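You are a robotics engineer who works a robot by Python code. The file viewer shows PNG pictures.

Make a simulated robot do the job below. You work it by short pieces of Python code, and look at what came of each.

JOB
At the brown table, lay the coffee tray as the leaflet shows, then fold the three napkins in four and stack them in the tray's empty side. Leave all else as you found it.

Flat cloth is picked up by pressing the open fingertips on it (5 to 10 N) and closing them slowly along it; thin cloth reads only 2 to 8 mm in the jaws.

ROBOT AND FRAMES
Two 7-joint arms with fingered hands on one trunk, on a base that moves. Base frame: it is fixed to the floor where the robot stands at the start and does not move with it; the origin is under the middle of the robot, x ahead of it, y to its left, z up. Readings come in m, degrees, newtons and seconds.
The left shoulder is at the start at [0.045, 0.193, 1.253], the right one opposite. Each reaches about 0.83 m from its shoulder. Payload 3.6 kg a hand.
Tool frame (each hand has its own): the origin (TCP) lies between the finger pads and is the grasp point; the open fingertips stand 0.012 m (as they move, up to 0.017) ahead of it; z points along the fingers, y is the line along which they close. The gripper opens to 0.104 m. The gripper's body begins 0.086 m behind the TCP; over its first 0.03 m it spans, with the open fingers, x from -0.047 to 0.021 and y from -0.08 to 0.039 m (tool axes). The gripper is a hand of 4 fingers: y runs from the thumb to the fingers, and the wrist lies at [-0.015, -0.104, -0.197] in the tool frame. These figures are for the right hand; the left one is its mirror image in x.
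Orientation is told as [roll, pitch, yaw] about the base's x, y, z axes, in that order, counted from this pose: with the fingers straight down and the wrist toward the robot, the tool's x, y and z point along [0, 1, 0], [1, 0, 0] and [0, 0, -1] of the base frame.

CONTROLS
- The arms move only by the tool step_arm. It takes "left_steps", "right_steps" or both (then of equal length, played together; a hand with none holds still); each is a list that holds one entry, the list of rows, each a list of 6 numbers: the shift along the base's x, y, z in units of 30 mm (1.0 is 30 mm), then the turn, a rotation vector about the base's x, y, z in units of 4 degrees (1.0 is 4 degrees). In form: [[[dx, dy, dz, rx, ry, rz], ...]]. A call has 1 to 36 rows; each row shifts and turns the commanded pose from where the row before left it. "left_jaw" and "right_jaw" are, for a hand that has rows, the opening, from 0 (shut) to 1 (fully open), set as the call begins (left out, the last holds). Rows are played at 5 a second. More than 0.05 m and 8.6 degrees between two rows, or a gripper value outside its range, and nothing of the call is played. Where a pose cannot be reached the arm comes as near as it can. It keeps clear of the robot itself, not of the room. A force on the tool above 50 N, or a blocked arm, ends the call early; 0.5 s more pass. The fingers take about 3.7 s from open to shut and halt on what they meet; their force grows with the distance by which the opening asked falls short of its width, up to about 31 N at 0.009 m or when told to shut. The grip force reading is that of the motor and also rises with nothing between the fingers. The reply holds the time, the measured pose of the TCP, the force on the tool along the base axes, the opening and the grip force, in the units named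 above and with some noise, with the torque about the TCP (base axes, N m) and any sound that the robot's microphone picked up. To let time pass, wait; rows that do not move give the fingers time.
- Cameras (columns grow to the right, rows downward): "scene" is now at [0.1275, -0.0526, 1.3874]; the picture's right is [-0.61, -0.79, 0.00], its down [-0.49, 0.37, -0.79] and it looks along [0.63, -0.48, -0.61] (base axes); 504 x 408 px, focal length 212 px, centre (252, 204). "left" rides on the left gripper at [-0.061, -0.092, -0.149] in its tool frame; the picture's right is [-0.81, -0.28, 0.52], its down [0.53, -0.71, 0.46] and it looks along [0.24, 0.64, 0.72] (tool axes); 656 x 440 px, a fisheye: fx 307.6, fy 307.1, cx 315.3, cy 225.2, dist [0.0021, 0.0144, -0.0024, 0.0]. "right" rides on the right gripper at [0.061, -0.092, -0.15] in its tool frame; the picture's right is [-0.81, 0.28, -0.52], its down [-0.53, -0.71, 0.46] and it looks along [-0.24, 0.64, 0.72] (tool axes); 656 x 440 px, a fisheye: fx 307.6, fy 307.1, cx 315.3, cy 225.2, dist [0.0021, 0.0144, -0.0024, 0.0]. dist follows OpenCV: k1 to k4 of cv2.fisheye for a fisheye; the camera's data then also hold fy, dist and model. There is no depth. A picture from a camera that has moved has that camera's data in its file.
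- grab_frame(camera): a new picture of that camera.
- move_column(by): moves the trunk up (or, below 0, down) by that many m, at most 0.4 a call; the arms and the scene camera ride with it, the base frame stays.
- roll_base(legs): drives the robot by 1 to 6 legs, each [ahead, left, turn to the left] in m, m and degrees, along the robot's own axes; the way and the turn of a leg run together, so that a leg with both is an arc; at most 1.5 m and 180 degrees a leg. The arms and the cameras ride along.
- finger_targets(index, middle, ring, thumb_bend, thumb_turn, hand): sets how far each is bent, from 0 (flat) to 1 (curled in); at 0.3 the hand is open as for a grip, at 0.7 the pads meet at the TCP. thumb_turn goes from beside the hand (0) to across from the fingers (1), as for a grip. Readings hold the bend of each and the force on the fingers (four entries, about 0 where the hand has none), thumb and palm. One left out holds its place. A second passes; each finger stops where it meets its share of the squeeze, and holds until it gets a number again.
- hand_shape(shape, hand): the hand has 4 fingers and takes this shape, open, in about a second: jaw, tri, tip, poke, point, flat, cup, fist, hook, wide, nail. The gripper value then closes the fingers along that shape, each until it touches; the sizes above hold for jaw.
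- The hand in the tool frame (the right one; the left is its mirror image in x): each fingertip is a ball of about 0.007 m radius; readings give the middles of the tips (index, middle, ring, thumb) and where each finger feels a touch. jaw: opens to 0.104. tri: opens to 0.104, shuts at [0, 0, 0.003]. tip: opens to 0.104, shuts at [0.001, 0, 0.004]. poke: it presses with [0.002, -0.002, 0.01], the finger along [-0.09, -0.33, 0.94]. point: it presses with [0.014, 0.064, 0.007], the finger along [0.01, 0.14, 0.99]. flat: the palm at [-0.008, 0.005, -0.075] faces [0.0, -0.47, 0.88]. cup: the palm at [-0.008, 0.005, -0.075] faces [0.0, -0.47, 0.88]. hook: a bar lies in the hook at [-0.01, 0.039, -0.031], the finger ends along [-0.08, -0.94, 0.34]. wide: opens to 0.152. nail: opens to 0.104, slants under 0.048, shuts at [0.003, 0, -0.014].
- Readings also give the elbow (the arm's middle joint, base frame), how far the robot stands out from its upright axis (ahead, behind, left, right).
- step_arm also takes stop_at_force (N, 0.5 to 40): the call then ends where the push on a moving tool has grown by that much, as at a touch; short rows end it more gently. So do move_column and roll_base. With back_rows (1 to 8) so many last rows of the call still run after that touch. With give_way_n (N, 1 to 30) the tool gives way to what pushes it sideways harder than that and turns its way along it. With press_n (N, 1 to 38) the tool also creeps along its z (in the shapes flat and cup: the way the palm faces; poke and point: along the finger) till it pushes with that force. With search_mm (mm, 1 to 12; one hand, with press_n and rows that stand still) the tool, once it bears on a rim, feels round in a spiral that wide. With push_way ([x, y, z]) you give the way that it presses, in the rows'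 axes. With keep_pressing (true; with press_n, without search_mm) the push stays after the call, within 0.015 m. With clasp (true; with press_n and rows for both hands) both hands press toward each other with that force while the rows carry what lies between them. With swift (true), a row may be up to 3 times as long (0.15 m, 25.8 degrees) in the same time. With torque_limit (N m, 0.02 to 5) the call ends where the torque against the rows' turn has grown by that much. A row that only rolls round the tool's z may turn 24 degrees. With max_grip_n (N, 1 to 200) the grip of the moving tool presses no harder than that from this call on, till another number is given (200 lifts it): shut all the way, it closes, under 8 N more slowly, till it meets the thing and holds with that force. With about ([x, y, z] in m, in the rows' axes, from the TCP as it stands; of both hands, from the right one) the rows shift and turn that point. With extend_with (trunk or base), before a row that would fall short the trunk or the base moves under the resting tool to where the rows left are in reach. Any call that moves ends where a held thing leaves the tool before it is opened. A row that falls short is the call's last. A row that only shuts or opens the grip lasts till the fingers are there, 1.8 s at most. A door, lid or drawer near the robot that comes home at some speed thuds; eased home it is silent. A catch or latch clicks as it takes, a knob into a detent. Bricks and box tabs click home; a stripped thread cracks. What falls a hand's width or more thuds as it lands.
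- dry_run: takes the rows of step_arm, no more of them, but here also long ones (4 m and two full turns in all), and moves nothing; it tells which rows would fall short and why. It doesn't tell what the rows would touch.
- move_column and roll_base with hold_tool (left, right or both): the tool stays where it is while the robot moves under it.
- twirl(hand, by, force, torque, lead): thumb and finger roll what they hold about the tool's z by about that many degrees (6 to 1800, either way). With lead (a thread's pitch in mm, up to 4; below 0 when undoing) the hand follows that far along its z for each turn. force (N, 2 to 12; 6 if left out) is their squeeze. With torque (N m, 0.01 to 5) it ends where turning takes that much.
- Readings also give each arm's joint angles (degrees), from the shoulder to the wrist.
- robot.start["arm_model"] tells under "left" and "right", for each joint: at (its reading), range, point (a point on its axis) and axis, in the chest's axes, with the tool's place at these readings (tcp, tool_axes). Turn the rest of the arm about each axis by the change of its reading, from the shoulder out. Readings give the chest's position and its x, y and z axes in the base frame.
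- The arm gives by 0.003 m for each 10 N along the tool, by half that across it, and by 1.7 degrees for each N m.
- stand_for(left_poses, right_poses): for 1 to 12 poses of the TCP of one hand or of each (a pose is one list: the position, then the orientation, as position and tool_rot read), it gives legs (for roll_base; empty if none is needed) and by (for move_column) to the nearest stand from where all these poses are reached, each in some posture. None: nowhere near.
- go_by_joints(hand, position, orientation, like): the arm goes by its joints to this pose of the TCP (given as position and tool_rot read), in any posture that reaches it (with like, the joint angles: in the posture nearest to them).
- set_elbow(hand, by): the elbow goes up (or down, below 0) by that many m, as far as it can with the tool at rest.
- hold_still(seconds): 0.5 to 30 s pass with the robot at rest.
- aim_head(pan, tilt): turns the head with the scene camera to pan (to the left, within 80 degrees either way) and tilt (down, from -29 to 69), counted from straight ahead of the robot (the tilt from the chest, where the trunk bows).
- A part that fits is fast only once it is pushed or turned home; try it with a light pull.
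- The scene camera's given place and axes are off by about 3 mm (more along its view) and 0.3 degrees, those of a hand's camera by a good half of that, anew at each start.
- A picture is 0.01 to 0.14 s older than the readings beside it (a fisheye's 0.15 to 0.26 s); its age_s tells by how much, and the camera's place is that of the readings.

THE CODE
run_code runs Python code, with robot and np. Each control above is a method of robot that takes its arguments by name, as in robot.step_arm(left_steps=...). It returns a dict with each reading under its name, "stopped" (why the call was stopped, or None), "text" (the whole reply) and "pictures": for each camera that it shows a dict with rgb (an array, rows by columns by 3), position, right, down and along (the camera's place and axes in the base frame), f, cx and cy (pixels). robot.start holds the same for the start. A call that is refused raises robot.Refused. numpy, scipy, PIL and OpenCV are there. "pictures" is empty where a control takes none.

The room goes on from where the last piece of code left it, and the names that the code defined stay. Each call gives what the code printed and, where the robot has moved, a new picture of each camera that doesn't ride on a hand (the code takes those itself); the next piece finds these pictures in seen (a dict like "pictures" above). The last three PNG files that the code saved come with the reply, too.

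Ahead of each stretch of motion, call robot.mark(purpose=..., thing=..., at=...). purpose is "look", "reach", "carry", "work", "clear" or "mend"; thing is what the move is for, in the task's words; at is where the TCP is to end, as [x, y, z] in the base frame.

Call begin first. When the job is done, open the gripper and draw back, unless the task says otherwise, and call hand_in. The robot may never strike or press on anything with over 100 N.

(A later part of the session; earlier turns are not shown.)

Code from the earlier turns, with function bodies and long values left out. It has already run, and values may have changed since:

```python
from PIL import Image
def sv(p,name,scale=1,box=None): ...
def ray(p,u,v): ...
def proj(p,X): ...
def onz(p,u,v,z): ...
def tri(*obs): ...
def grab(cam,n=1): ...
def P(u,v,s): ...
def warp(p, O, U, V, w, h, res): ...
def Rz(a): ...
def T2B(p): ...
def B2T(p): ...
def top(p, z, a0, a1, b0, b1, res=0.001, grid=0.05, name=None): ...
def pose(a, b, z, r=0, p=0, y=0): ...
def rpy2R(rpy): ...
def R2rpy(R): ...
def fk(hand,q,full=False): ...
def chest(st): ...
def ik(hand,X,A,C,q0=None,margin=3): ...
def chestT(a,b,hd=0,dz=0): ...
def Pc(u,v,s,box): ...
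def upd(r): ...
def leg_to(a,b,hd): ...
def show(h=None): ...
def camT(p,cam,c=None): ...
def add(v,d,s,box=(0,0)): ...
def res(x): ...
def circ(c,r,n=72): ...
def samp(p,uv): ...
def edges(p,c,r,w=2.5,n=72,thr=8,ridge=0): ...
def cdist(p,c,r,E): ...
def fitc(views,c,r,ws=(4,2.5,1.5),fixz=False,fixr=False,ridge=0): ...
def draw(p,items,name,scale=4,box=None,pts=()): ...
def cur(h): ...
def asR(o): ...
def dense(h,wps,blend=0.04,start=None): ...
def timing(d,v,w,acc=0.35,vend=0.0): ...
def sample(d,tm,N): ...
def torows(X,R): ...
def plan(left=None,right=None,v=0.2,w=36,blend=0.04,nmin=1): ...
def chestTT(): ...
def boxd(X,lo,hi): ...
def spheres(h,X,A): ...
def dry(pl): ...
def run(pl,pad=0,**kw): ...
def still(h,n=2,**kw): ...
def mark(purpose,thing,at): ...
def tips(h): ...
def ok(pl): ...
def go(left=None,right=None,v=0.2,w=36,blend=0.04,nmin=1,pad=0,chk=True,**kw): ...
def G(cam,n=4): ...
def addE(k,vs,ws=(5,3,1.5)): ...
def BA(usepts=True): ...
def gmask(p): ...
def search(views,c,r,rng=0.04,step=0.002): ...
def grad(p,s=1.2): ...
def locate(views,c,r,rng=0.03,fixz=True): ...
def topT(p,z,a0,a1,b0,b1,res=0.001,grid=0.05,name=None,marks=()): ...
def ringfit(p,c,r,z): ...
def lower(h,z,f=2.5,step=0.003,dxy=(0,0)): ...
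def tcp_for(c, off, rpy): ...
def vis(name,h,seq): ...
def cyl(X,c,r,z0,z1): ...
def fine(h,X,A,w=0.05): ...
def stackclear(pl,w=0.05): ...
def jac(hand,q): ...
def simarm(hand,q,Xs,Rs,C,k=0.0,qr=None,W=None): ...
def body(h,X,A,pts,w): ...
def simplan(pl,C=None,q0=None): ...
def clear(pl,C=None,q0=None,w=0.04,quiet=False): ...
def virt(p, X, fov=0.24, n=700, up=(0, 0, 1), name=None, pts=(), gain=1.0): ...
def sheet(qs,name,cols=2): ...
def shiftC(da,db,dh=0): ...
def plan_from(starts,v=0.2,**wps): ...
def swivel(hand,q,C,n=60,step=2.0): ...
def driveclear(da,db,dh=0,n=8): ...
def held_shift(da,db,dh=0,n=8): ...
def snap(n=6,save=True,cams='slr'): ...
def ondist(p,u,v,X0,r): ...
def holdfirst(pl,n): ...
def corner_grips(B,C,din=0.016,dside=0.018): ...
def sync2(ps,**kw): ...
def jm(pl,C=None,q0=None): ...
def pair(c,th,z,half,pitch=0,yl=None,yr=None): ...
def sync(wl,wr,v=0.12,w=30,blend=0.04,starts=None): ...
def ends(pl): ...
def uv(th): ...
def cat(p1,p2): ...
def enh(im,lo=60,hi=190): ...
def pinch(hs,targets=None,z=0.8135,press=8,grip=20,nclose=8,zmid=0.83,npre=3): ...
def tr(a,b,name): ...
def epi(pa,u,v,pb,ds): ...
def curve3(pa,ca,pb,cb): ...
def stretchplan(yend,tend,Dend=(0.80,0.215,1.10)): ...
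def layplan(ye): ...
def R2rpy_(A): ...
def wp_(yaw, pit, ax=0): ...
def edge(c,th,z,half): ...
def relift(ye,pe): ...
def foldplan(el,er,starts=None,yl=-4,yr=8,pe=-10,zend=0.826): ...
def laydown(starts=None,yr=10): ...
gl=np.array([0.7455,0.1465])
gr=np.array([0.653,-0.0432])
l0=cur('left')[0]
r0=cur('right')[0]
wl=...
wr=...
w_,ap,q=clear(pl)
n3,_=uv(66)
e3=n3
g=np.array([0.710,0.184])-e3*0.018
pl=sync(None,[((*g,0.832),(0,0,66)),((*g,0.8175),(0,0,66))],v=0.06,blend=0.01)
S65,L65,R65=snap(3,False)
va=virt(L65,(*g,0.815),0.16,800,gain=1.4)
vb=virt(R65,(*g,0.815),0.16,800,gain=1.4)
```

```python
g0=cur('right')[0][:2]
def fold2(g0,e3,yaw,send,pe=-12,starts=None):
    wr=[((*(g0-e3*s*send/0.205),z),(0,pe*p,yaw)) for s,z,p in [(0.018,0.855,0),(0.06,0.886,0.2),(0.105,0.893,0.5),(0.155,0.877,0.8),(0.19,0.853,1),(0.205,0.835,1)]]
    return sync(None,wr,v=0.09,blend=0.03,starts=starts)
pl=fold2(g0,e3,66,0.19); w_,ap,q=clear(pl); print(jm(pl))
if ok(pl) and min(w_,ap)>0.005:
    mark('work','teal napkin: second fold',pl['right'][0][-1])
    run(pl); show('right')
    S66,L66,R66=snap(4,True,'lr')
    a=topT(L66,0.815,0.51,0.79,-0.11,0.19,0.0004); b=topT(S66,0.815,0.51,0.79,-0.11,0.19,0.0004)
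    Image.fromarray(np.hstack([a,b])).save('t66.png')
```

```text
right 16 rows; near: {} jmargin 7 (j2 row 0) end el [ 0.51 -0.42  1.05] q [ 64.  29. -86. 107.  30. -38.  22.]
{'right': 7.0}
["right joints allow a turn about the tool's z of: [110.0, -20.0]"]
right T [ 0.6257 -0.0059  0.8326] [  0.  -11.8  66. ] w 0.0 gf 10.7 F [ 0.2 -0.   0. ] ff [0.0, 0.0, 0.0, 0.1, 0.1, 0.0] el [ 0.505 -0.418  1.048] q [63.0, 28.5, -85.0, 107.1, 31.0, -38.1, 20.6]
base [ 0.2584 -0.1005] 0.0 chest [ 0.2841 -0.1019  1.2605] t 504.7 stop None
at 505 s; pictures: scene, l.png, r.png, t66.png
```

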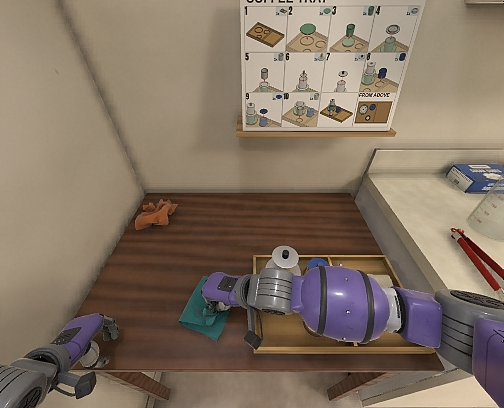

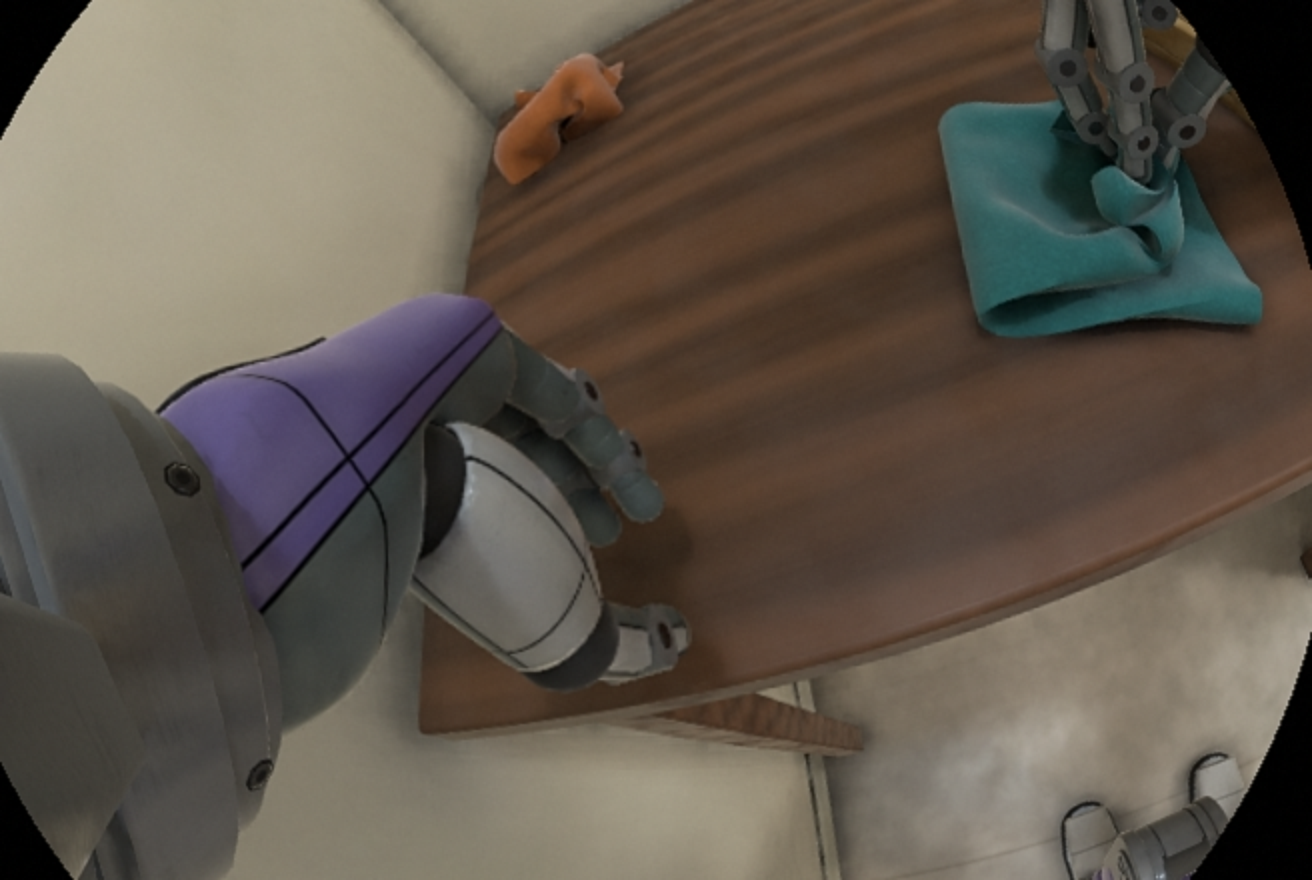

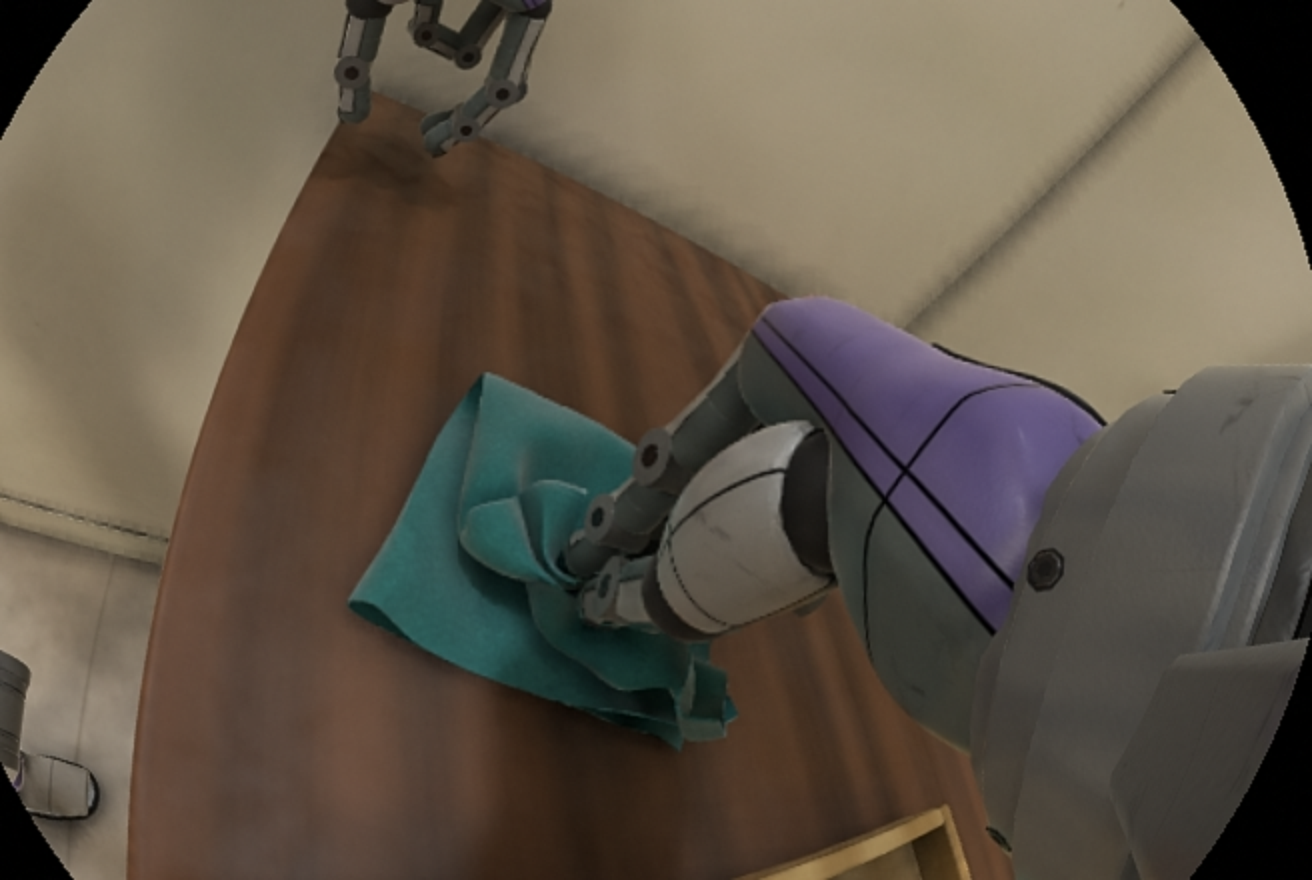

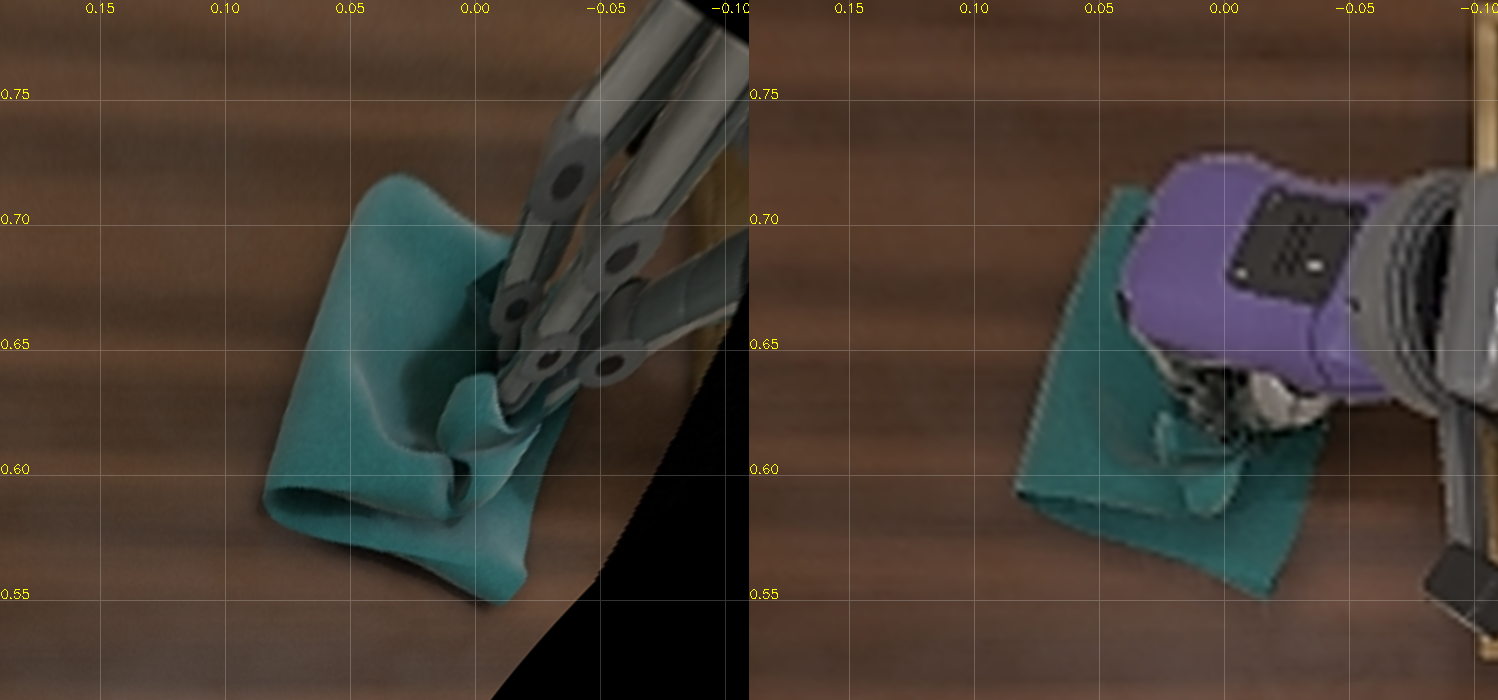

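```python
wr=[((*(g0-e3*0.16),0.87),(0,-12,66)),((*(g0-e3*0.122),0.895),(0,-14,66)),((*(g0-e3*0.15),0.868),(0,-18,66)),((*(g0-e3*0.165),0.848),(0,-20,66))]
pl=sync(None,wr,v=0.07,blend=0.015); w_,ap,q=clear(pl); print(jm(pl))
if ok(pl) and min(w_,ap)>0.005:
    mark('mend','teal napkin: even out the second fold',pl['right'][0][-1])
    run(pl); show('right')
    S67,L67,R67=snap(4,True,'lr')
    a=topT(L67,0.815,0.51,0.79,-0.11,0.19,0.0004); b=topT(S67,0.815,0.51,0.79,-0.11,0.19,0.0004)
    Image.fromarray(np.hstack([a,b])).save('t67.png')
```

```text
right 13 rows; near: {'set': (0.03, 13, 'hand')} jmargin 36 (j4 row 3) end el [ 0.5  -0.41  1.04] q [ 60.  28. -82. 106.  27. -31.  21.]
{'right': 36.0}
["right joints allow a turn about the tool's z of: [80.0, -150.0]"]
right T [0.6344 0.0184 0.8476] [  0.1 -20.3  66.1] w 0.0 gf 9.8 F [ 0.1 -0.2 -0.1] ff [0.0, 0.1, 0.0, 0.0, 0.1, 0.0] el [ 0.495 -0.413  1.038] q [59.7, 27.6, -82.4, 105.6, 26.4, -30.3, 21.2]
base [ 0.2584 -0.1005] 0.0 chest [ 0.2838 -0.1018  1.261 ] t 507.8 stop None
at 508 s; pictures: scene, l.png, r.png, t67.png
```

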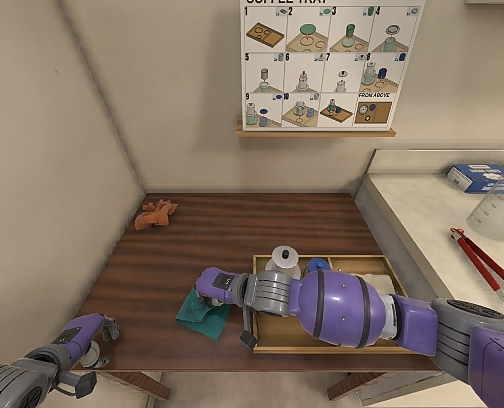

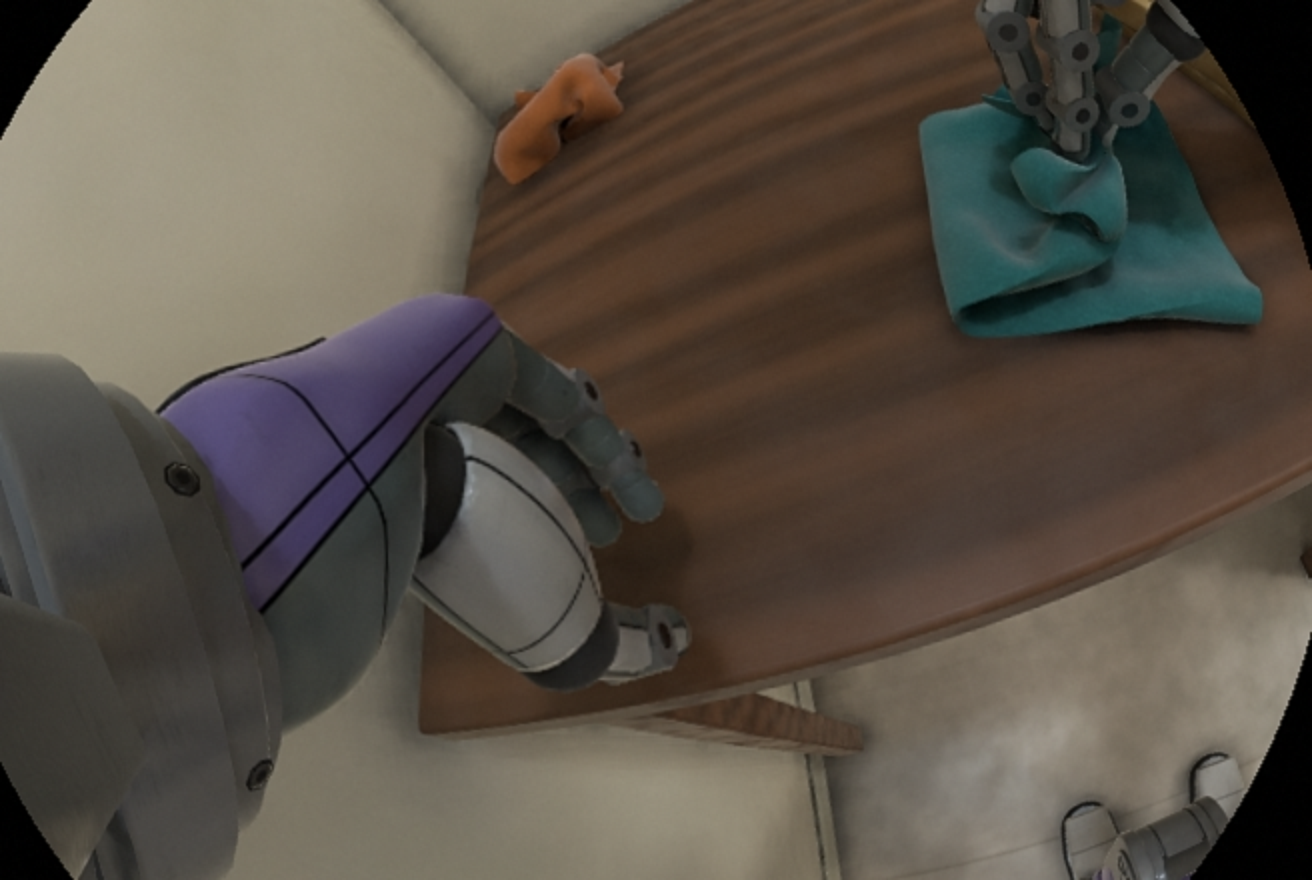

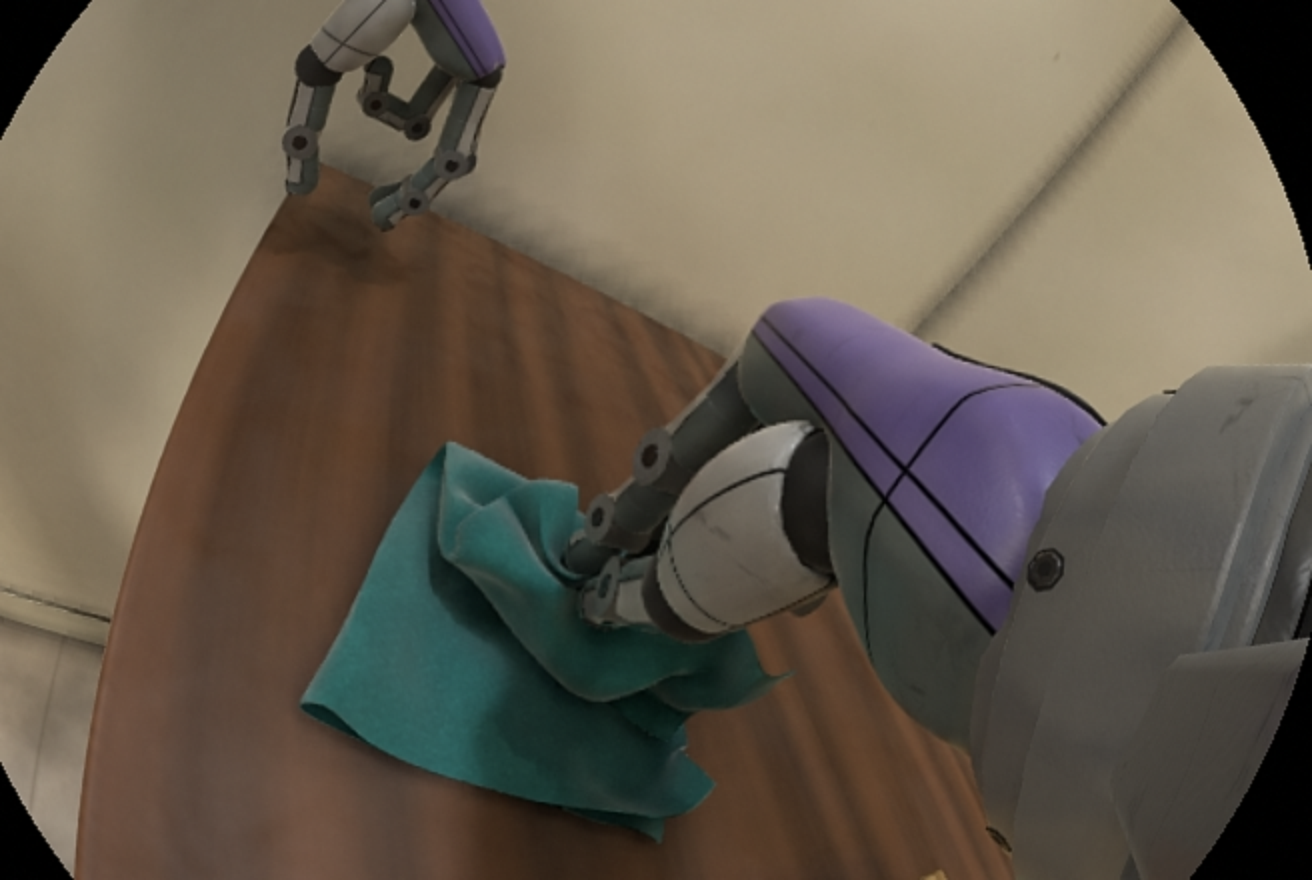

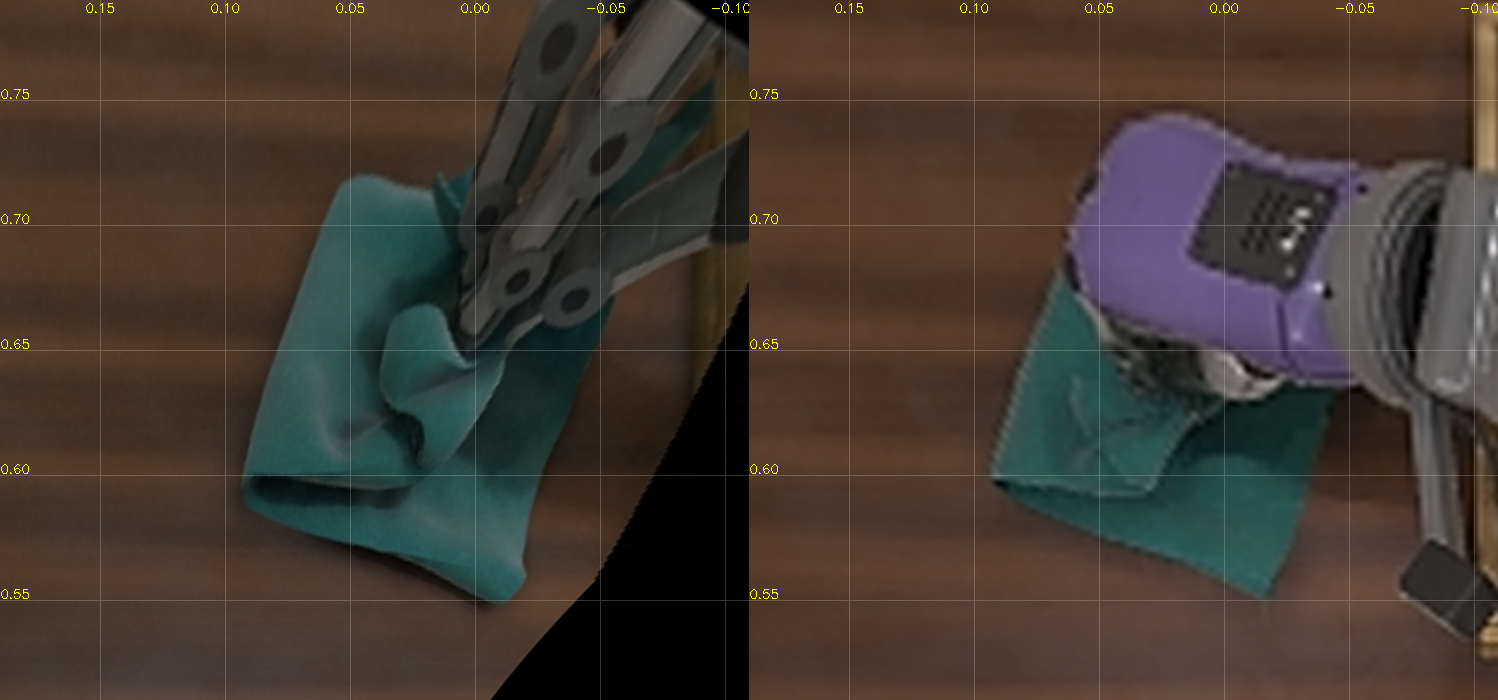

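```python
wr=[((*(g0-e3*0.185),0.846),(0,-14,66)),((*(g0-e3*0.21),0.855),(0,-6,66)),((*(g0-e3*0.20),0.885),(0,-2,66)),((*(g0-e3*0.125),0.88),(0,0,68))]
pl=holdfirst(sync(None,wr,v=0.08,blend=0.015),3); w_,ap,q=clear(pl); print(jm(pl))
if ok(pl) and min(w_,ap)>0.005:
    mark('clear','teal napkin: let go of the second fold',pl['right'][0][-1])
    run(pl,right_jaw=0.36); show('right')
    S68,L68,R68=snap(4,True,'lr')
    a=topT(L68,0.815,0.51,0.79,-0.11,0.19,0.0004); b=topT(S68,0.815,0.51,0.79,-0.11,0.19,0.0004)
    Image.fromarray(np.hstack([a,b])).save('t68.png')
```

```text
right 15 rows; near: {'set': (0.03, 3, 'hand')} jmargin 31 (j4 row 8) end el [ 0.57 -0.33  1.09] q [ 76.  12. -85.  96.  47. -55.  18.]
{'right': 31.0}
["right joints allow a turn about the tool's z of: [100.0, -100.0]"]
right T [0.6509 0.0551 0.8799] [ 0.   0.4 67.8] w 0.0365 gf 0.2 F [ 0.1 -0.3  0. ] ff [0.0, 0.0, 0.0, 0.0, 0.0, 0.0] el [ 0.566 -0.329  1.087] q [76.2, 11.7, -85.1, 96.4, 47.0, -56.1, 18.3]
base [ 0.2584 -0.1005] 0.0 chest [ 0.2842 -0.1017  1.2604] t 512.5 stop None
at 512 s; pictures: scene, l.png, r.png, t68.png
```

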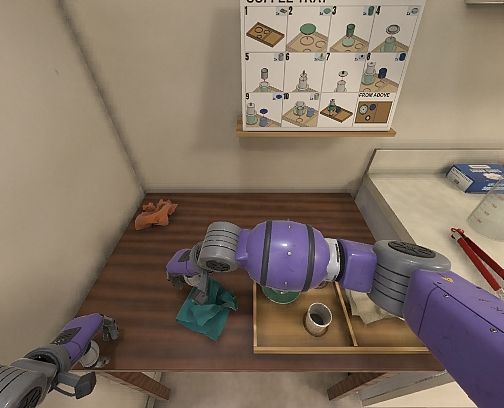

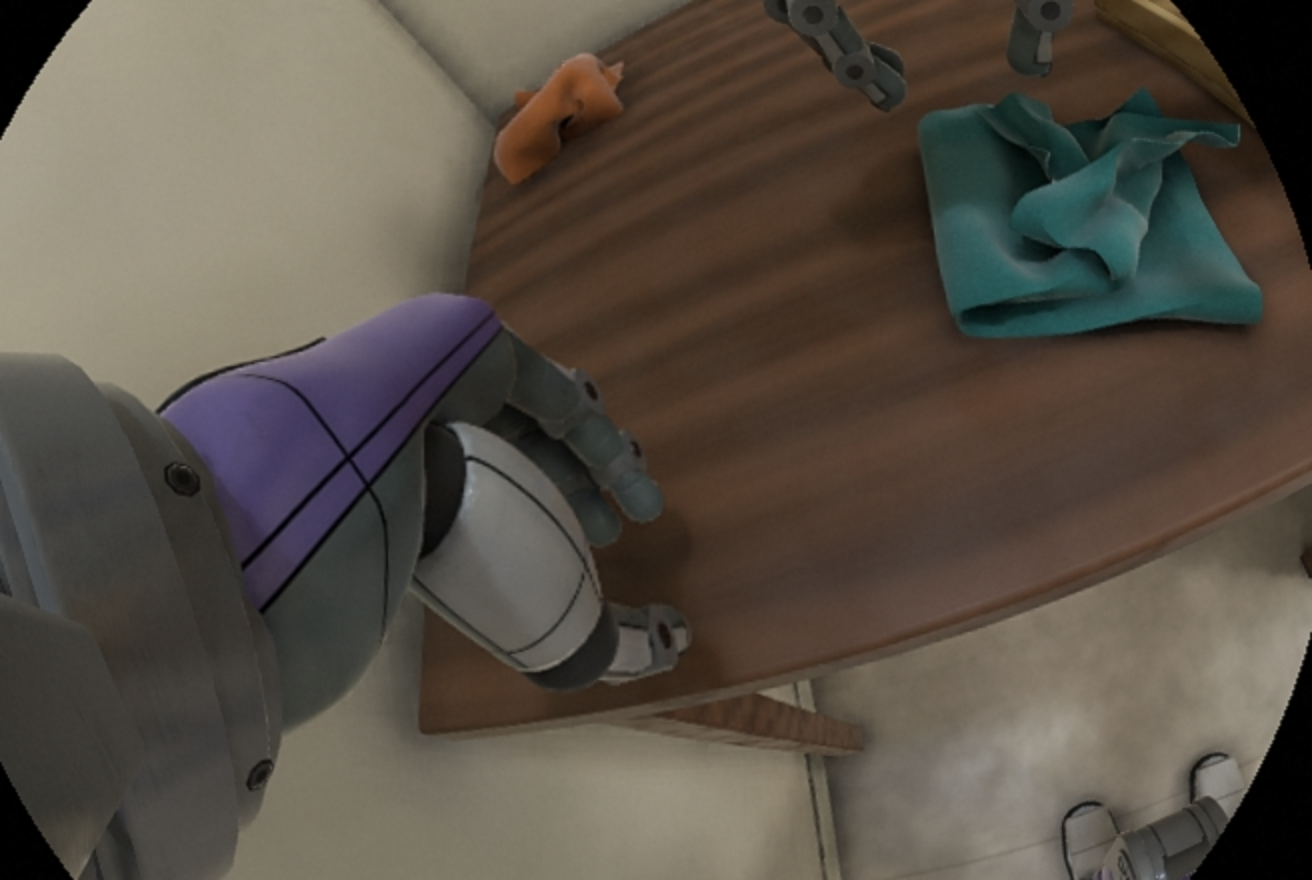

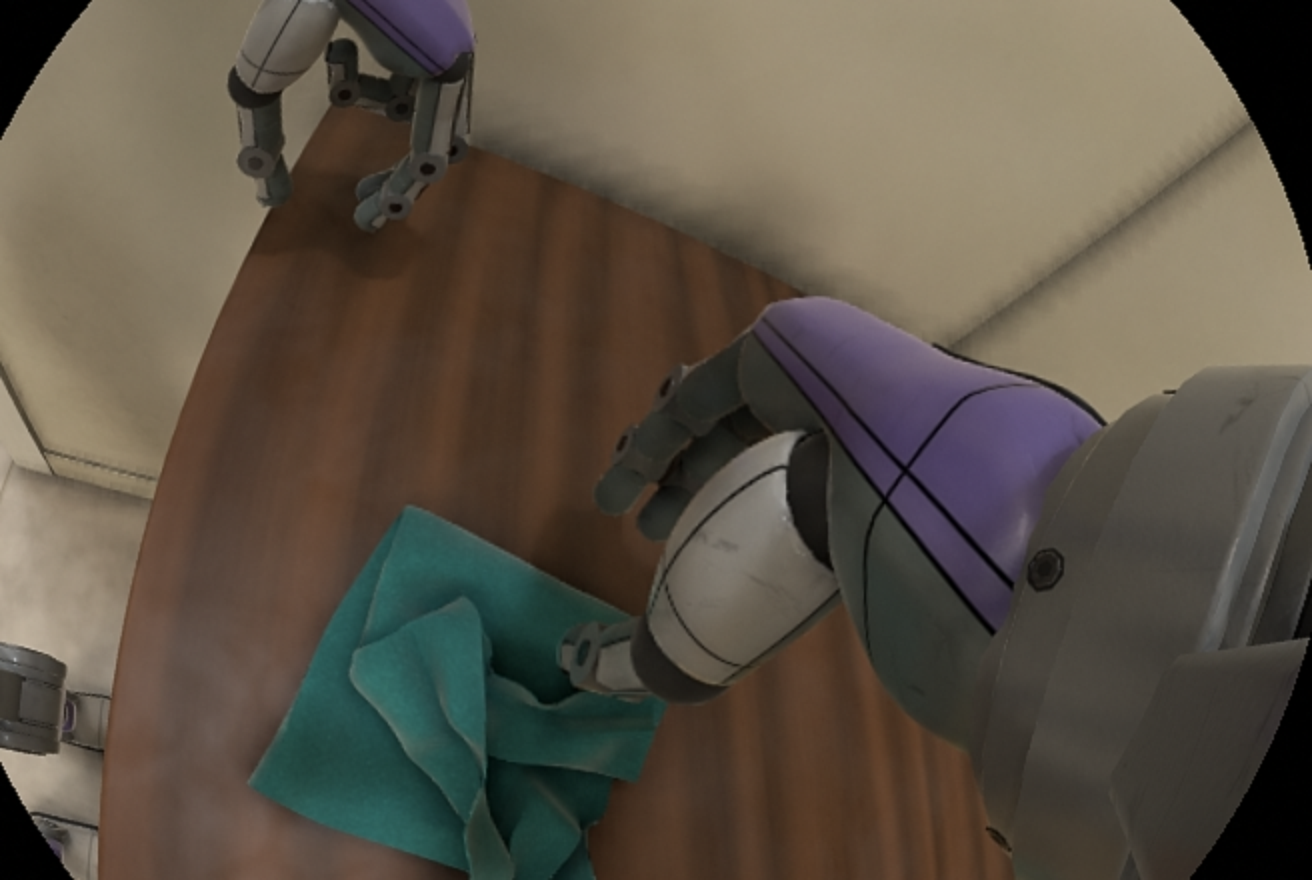

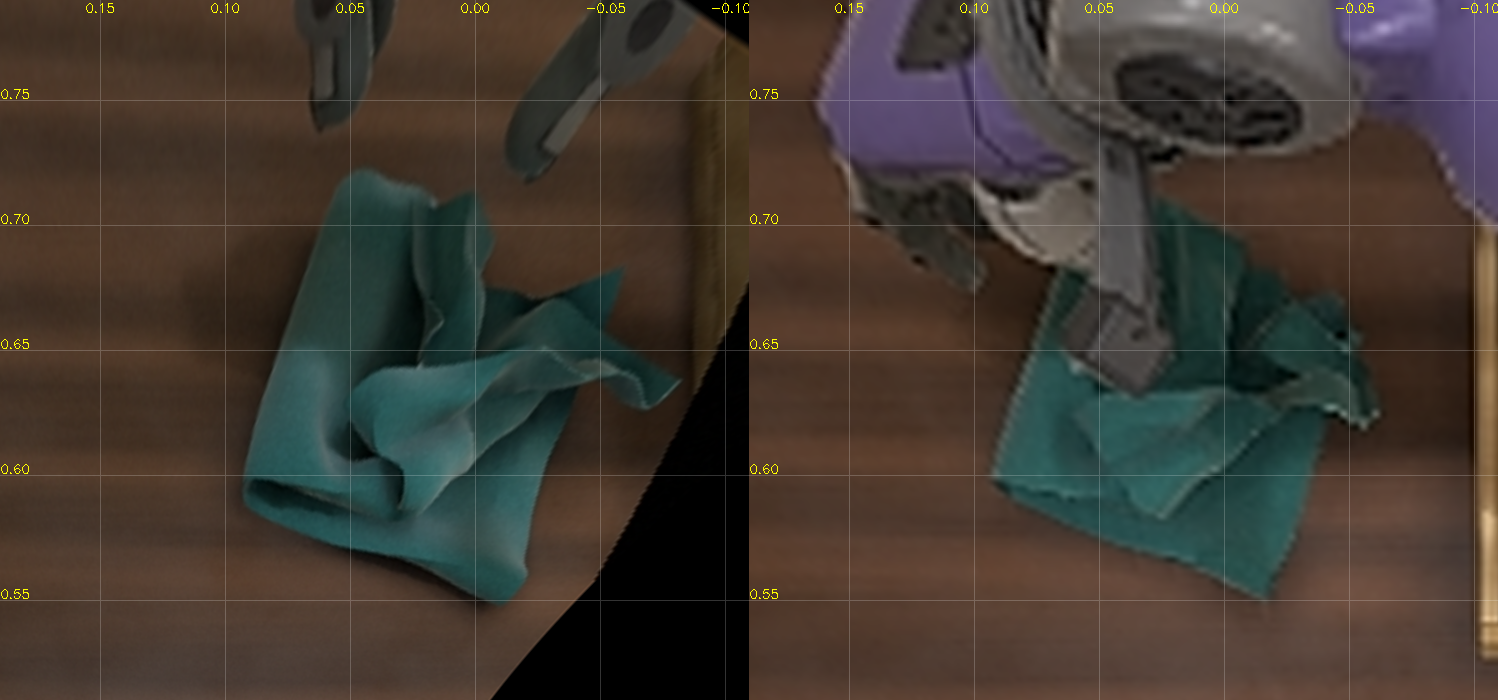

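```python
S68,L68,R68=snap(10,False)
X=(0.63,0.01,0.825)
va=virt(L68,X,0.2,800,gain=1.6); vb=virt(R68,X,0.2,800,gain=1.6); vc=virt(S68,X,0.2,800,gain=1.6)
Image.fromarray(np.hstack([enh(va['show'],1,99.5) if False else va['show'],vb['show']])).save('v68.png')
Image.fromarray(vc['show']).save('v68s.png')
```

```text
at 512 s; pictures: v68.png, v68s.png
```

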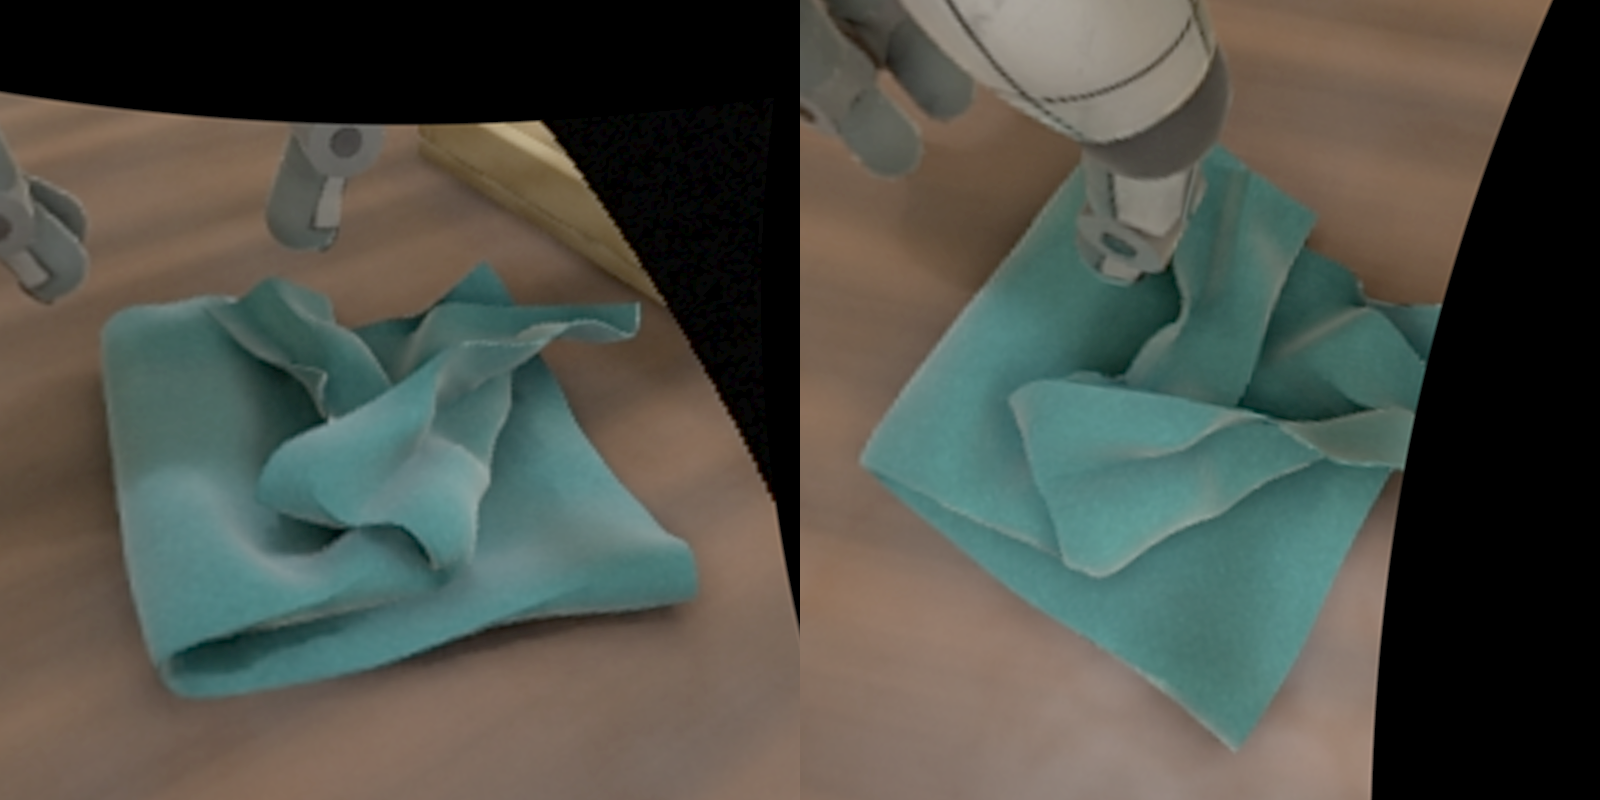

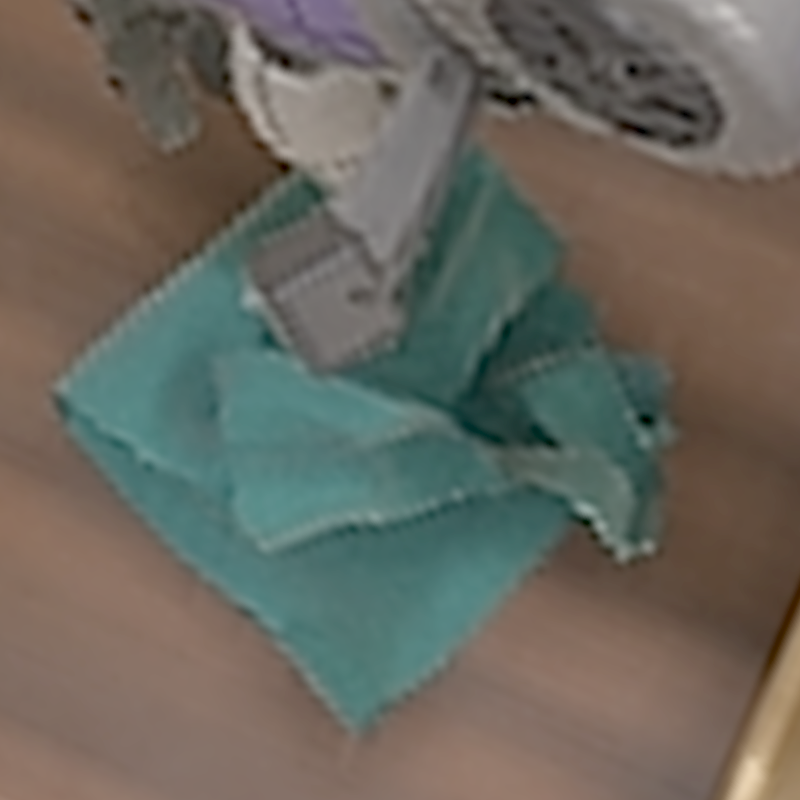

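```python
for nm,a_,b_ in [('corner',(262,490),(212,398)),('hem a',(322,372),(380,322)),('foldN',(160,655),(62,460)),('flapfold',(438,570),(292,574)),('NR',(695,570),(435,750)),('Vfar',(328,300),(515,213))]:
    X_,r=tri((va,*a_),(vb,*b_)); print(nm,X_.round(4),r)
a=topT(R68,0.812,0.53,0.75,-0.08,0.14,0.0003,grid=0.02); b=topT(L68,0.812,0.53,0.75,-0.08,0.14,0.0003,grid=0.02)
Image.fromarray(np.hstack([a,b])).save('t68b.png')
```

```text
corner [0.6196 0.0553 0.8268] [0.0003, 0.0003]
hem a [0.6499 0.02   0.8254] [0.0006, 0.0006]
foldN [0.5986 0.0912 0.8163] [0.0001, 0.0001]
flapfold [0.5853 0.0285 0.8135] [0.002, 0.002]
NR [ 0.5523 -0.0152  0.8166] [0.0004, 0.0004]
Vfar [ 0.6966 -0.0092  0.8119] [0.0004, 0.0004]
at 512 s; pictures: t68b.png
```

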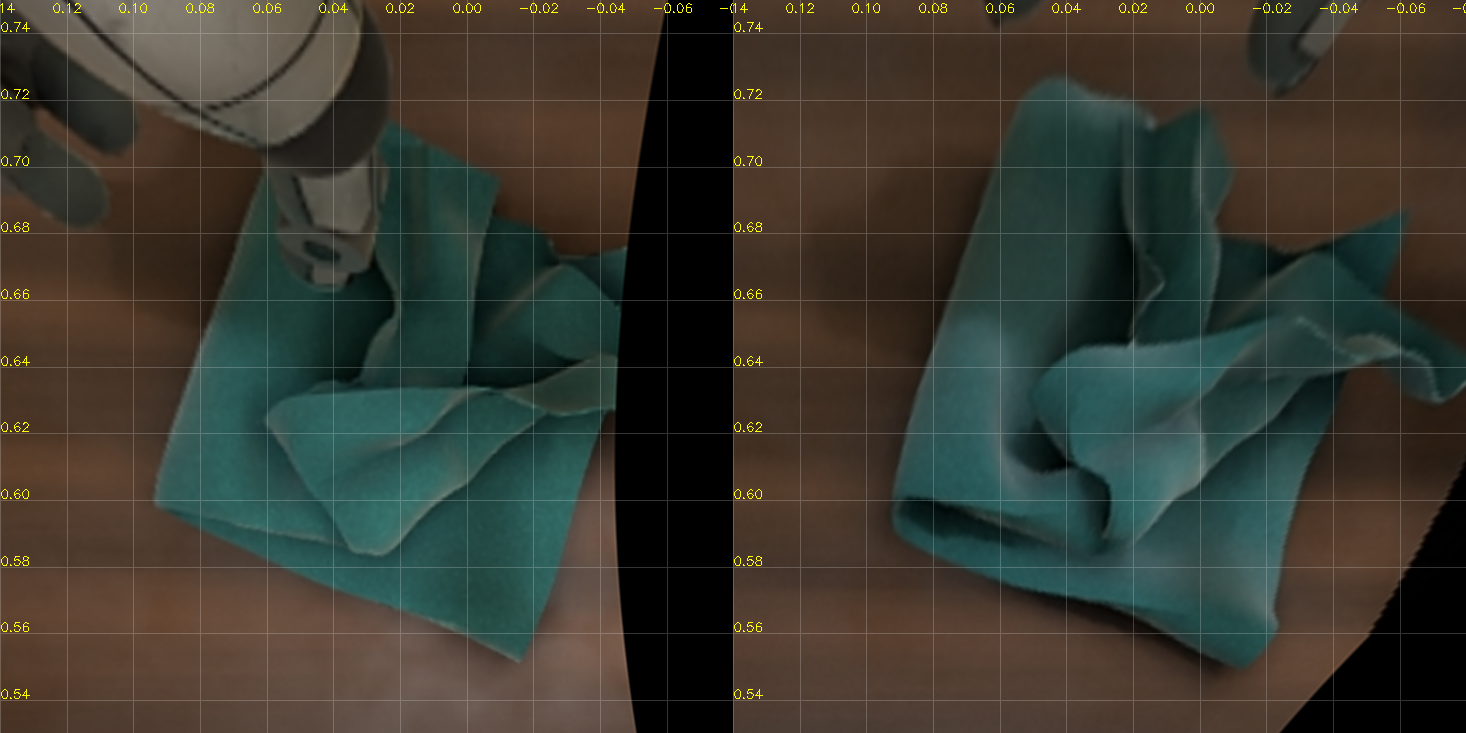

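```python
g=np.array([0.6595,0.0625]); yw=69
pl=sync(None,[((*g,0.845),(0,0,yw)),((*g,0.8195),(0,0,yw))],v=0.06,blend=0.01); clear(pl); print(ok(pl))
mark('reach','teal napkin: its fold, to carry it',(*g,0.816))
run(pl,right_jaw=0.33)
still('right',4,press_n=5); print(tips('right').round(3))
still('right',10,press_n=5,max_grip_n=6,right_jaw=0); show('right'); print(((tips('right')-cur('right')[0])@cur('right')[1]).round(4))
S69,L69,R69=snap(3,False)
va=virt(L69,(0.64,0.035,0.82),0.18,800,gain=1.4); vb=virt(R69,(0.64,0.035,0.82),0.18,800,gain=1.4)
Image.fromarray(np.hstack([va['show'],vb['show']])).save('v69.png')
```

```text
right 7 rows; near: {} jmargin 32 (j2 row 7) end el [ 0.55 -0.31  1.07] q [ 72.   9. -88.  85.  46. -47.  12.]
True
["right joints allow a turn about the tool's z of: [100.0, -80.0]"]
['left_mean force: [0.09, 0.11, -0.11]', 'right_mean force: [0.31, -0.22, 1.4]', "right joints allow a turn about the tool's z of: [100.0, -70.0]"] None
[[0.661 0.088 0.809]
 [0.676 0.082 0.81 ]
 [0.68  0.048 0.869]
 [0.651 0.04  0.811]]
['left_mean force: [0.08, 0.15, -0.12]', 'right_mean force: [0.72, 0.06, 5.02]', "right joints allow a turn about the tool's z of: [100.0, -80.0]"] None
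right T [0.66   0.0637 0.8145] [-0.3 -0.3 69.3] w 0.0 gf 6.3 F [0.6 0.4 3.8] ff [0.1, 0.0, 0.0, 0.0, 0.0, 0.1] el [ 0.552 -0.311  1.066] q [71.8, 8.5, -88.7, 84.1, 46.3, -45.6, 11.7]
base [ 0.2584 -0.1005] 0.0 chest [ 0.2837 -0.1018  1.261 ] t 519.3 stop None
[[ 0.0092  0.0033  0.0042]
 [-0.0082  0.0044  0.0061]
 [-0.0247 -0.0039 -0.0663]
 [ 0.0002 -0.0089  0.0037]]
at 519 s; pictures: scene, v69.png
```

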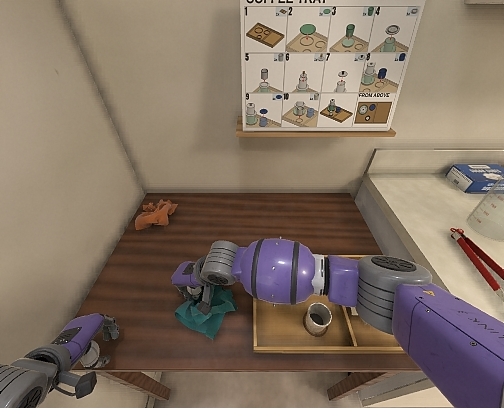

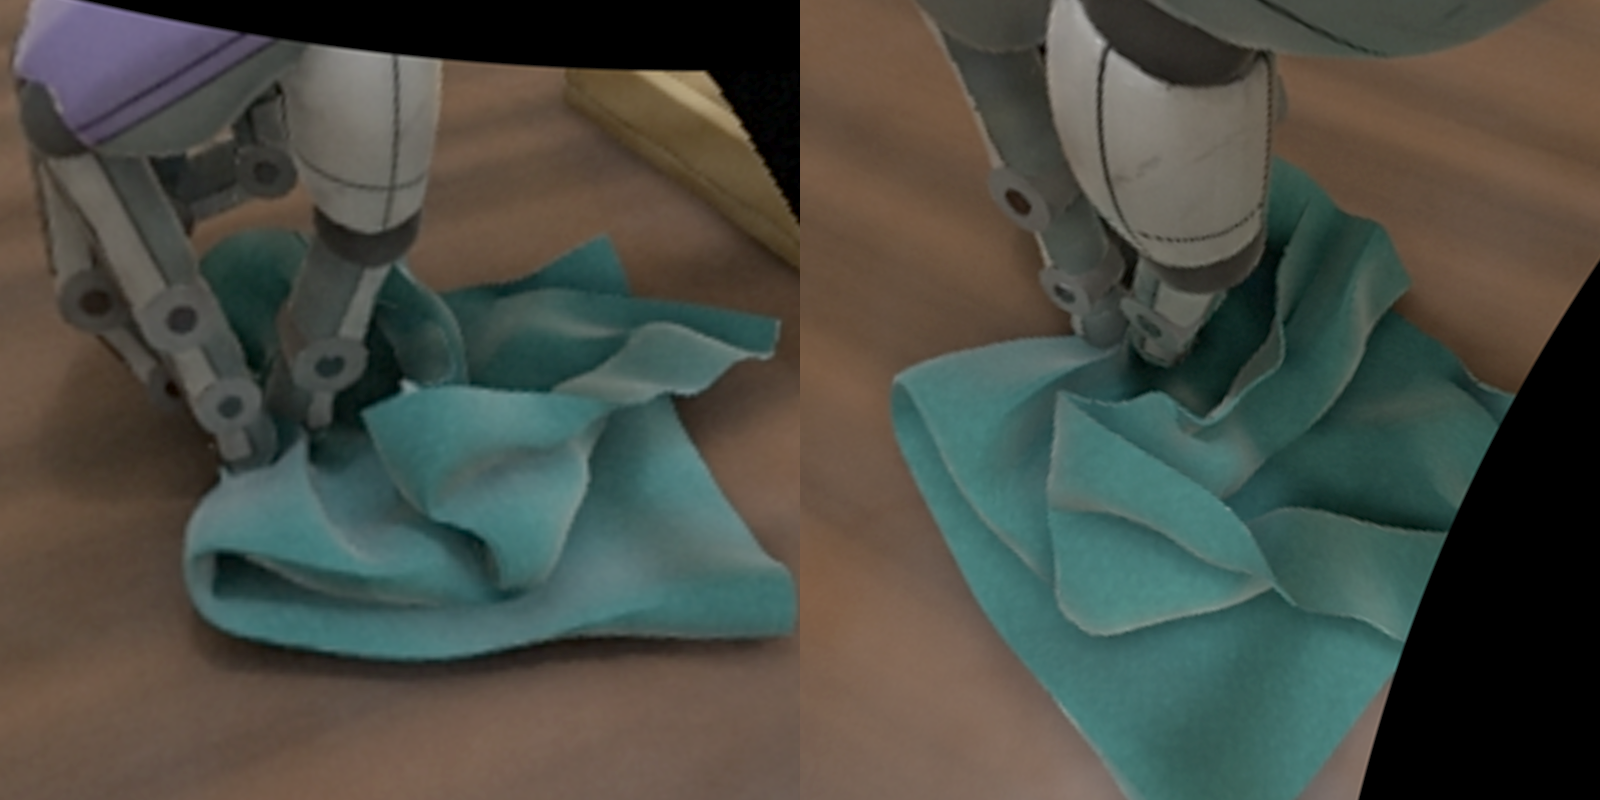

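```python
pl=sync(None,[((0.658,0.055,0.87),(0,0,69)),((0.68,0.035,0.935),(0,-5,66)),((0.70,0.025,0.96),(0,-8,62))],v=0.09,blend=0.02); w_,ap,q=clear(pl); print(ok(pl))
mark('carry','teal napkin: to the tray',(0.70,0.025,0.96))
run(pl,pad=2); show('right')
S70,L70,R70=snap(3,False)
X=(0.69,0.02,0.89)
va=virt(L70,X,0.24,800,gain=1.5); vb=virt(R70,X,0.24,800,gain=1.5); vc=virt(S70,X,0.24,800,gain=1.5)
Image.fromarray(np.hstack([va['show'],vb['show']])).save('v70.png'); Image.fromarray(vc['show']).save('v70s.png')
```

```text
right 11 rows; near: {} jmargin 31 (j2 row 0) end el [ 0.57 -0.37  1.12] q [ 81.  20. -78. 104.  50. -55.  21.]
True
['left_mean force: [0.3, -0.01, -0.09]', 'right_mean force: [0.06, -0.18, -0.16]', "right joints allow a turn about the tool's z of: [90.0, -170.0]"]
right T [0.7    0.0238 0.9579] [ 0.4 -8.  61.9] w 0.0 gf 5.9 F [ 0.1 -0.1 -0.1] ff [0.0, 0.0, 0.0, 0.1, 0.1, 0.0] el [ 0.571 -0.376  1.114] q [80.3, 20.3, -77.9, 103.7, 50.0, -54.3, 20.7]
base [ 0.2584 -0.1005] 0.0 chest [ 0.2841 -0.1016  1.2607] t 522.0 stop None
at 523 s; pictures: scene, v70.png, v70s.png
```

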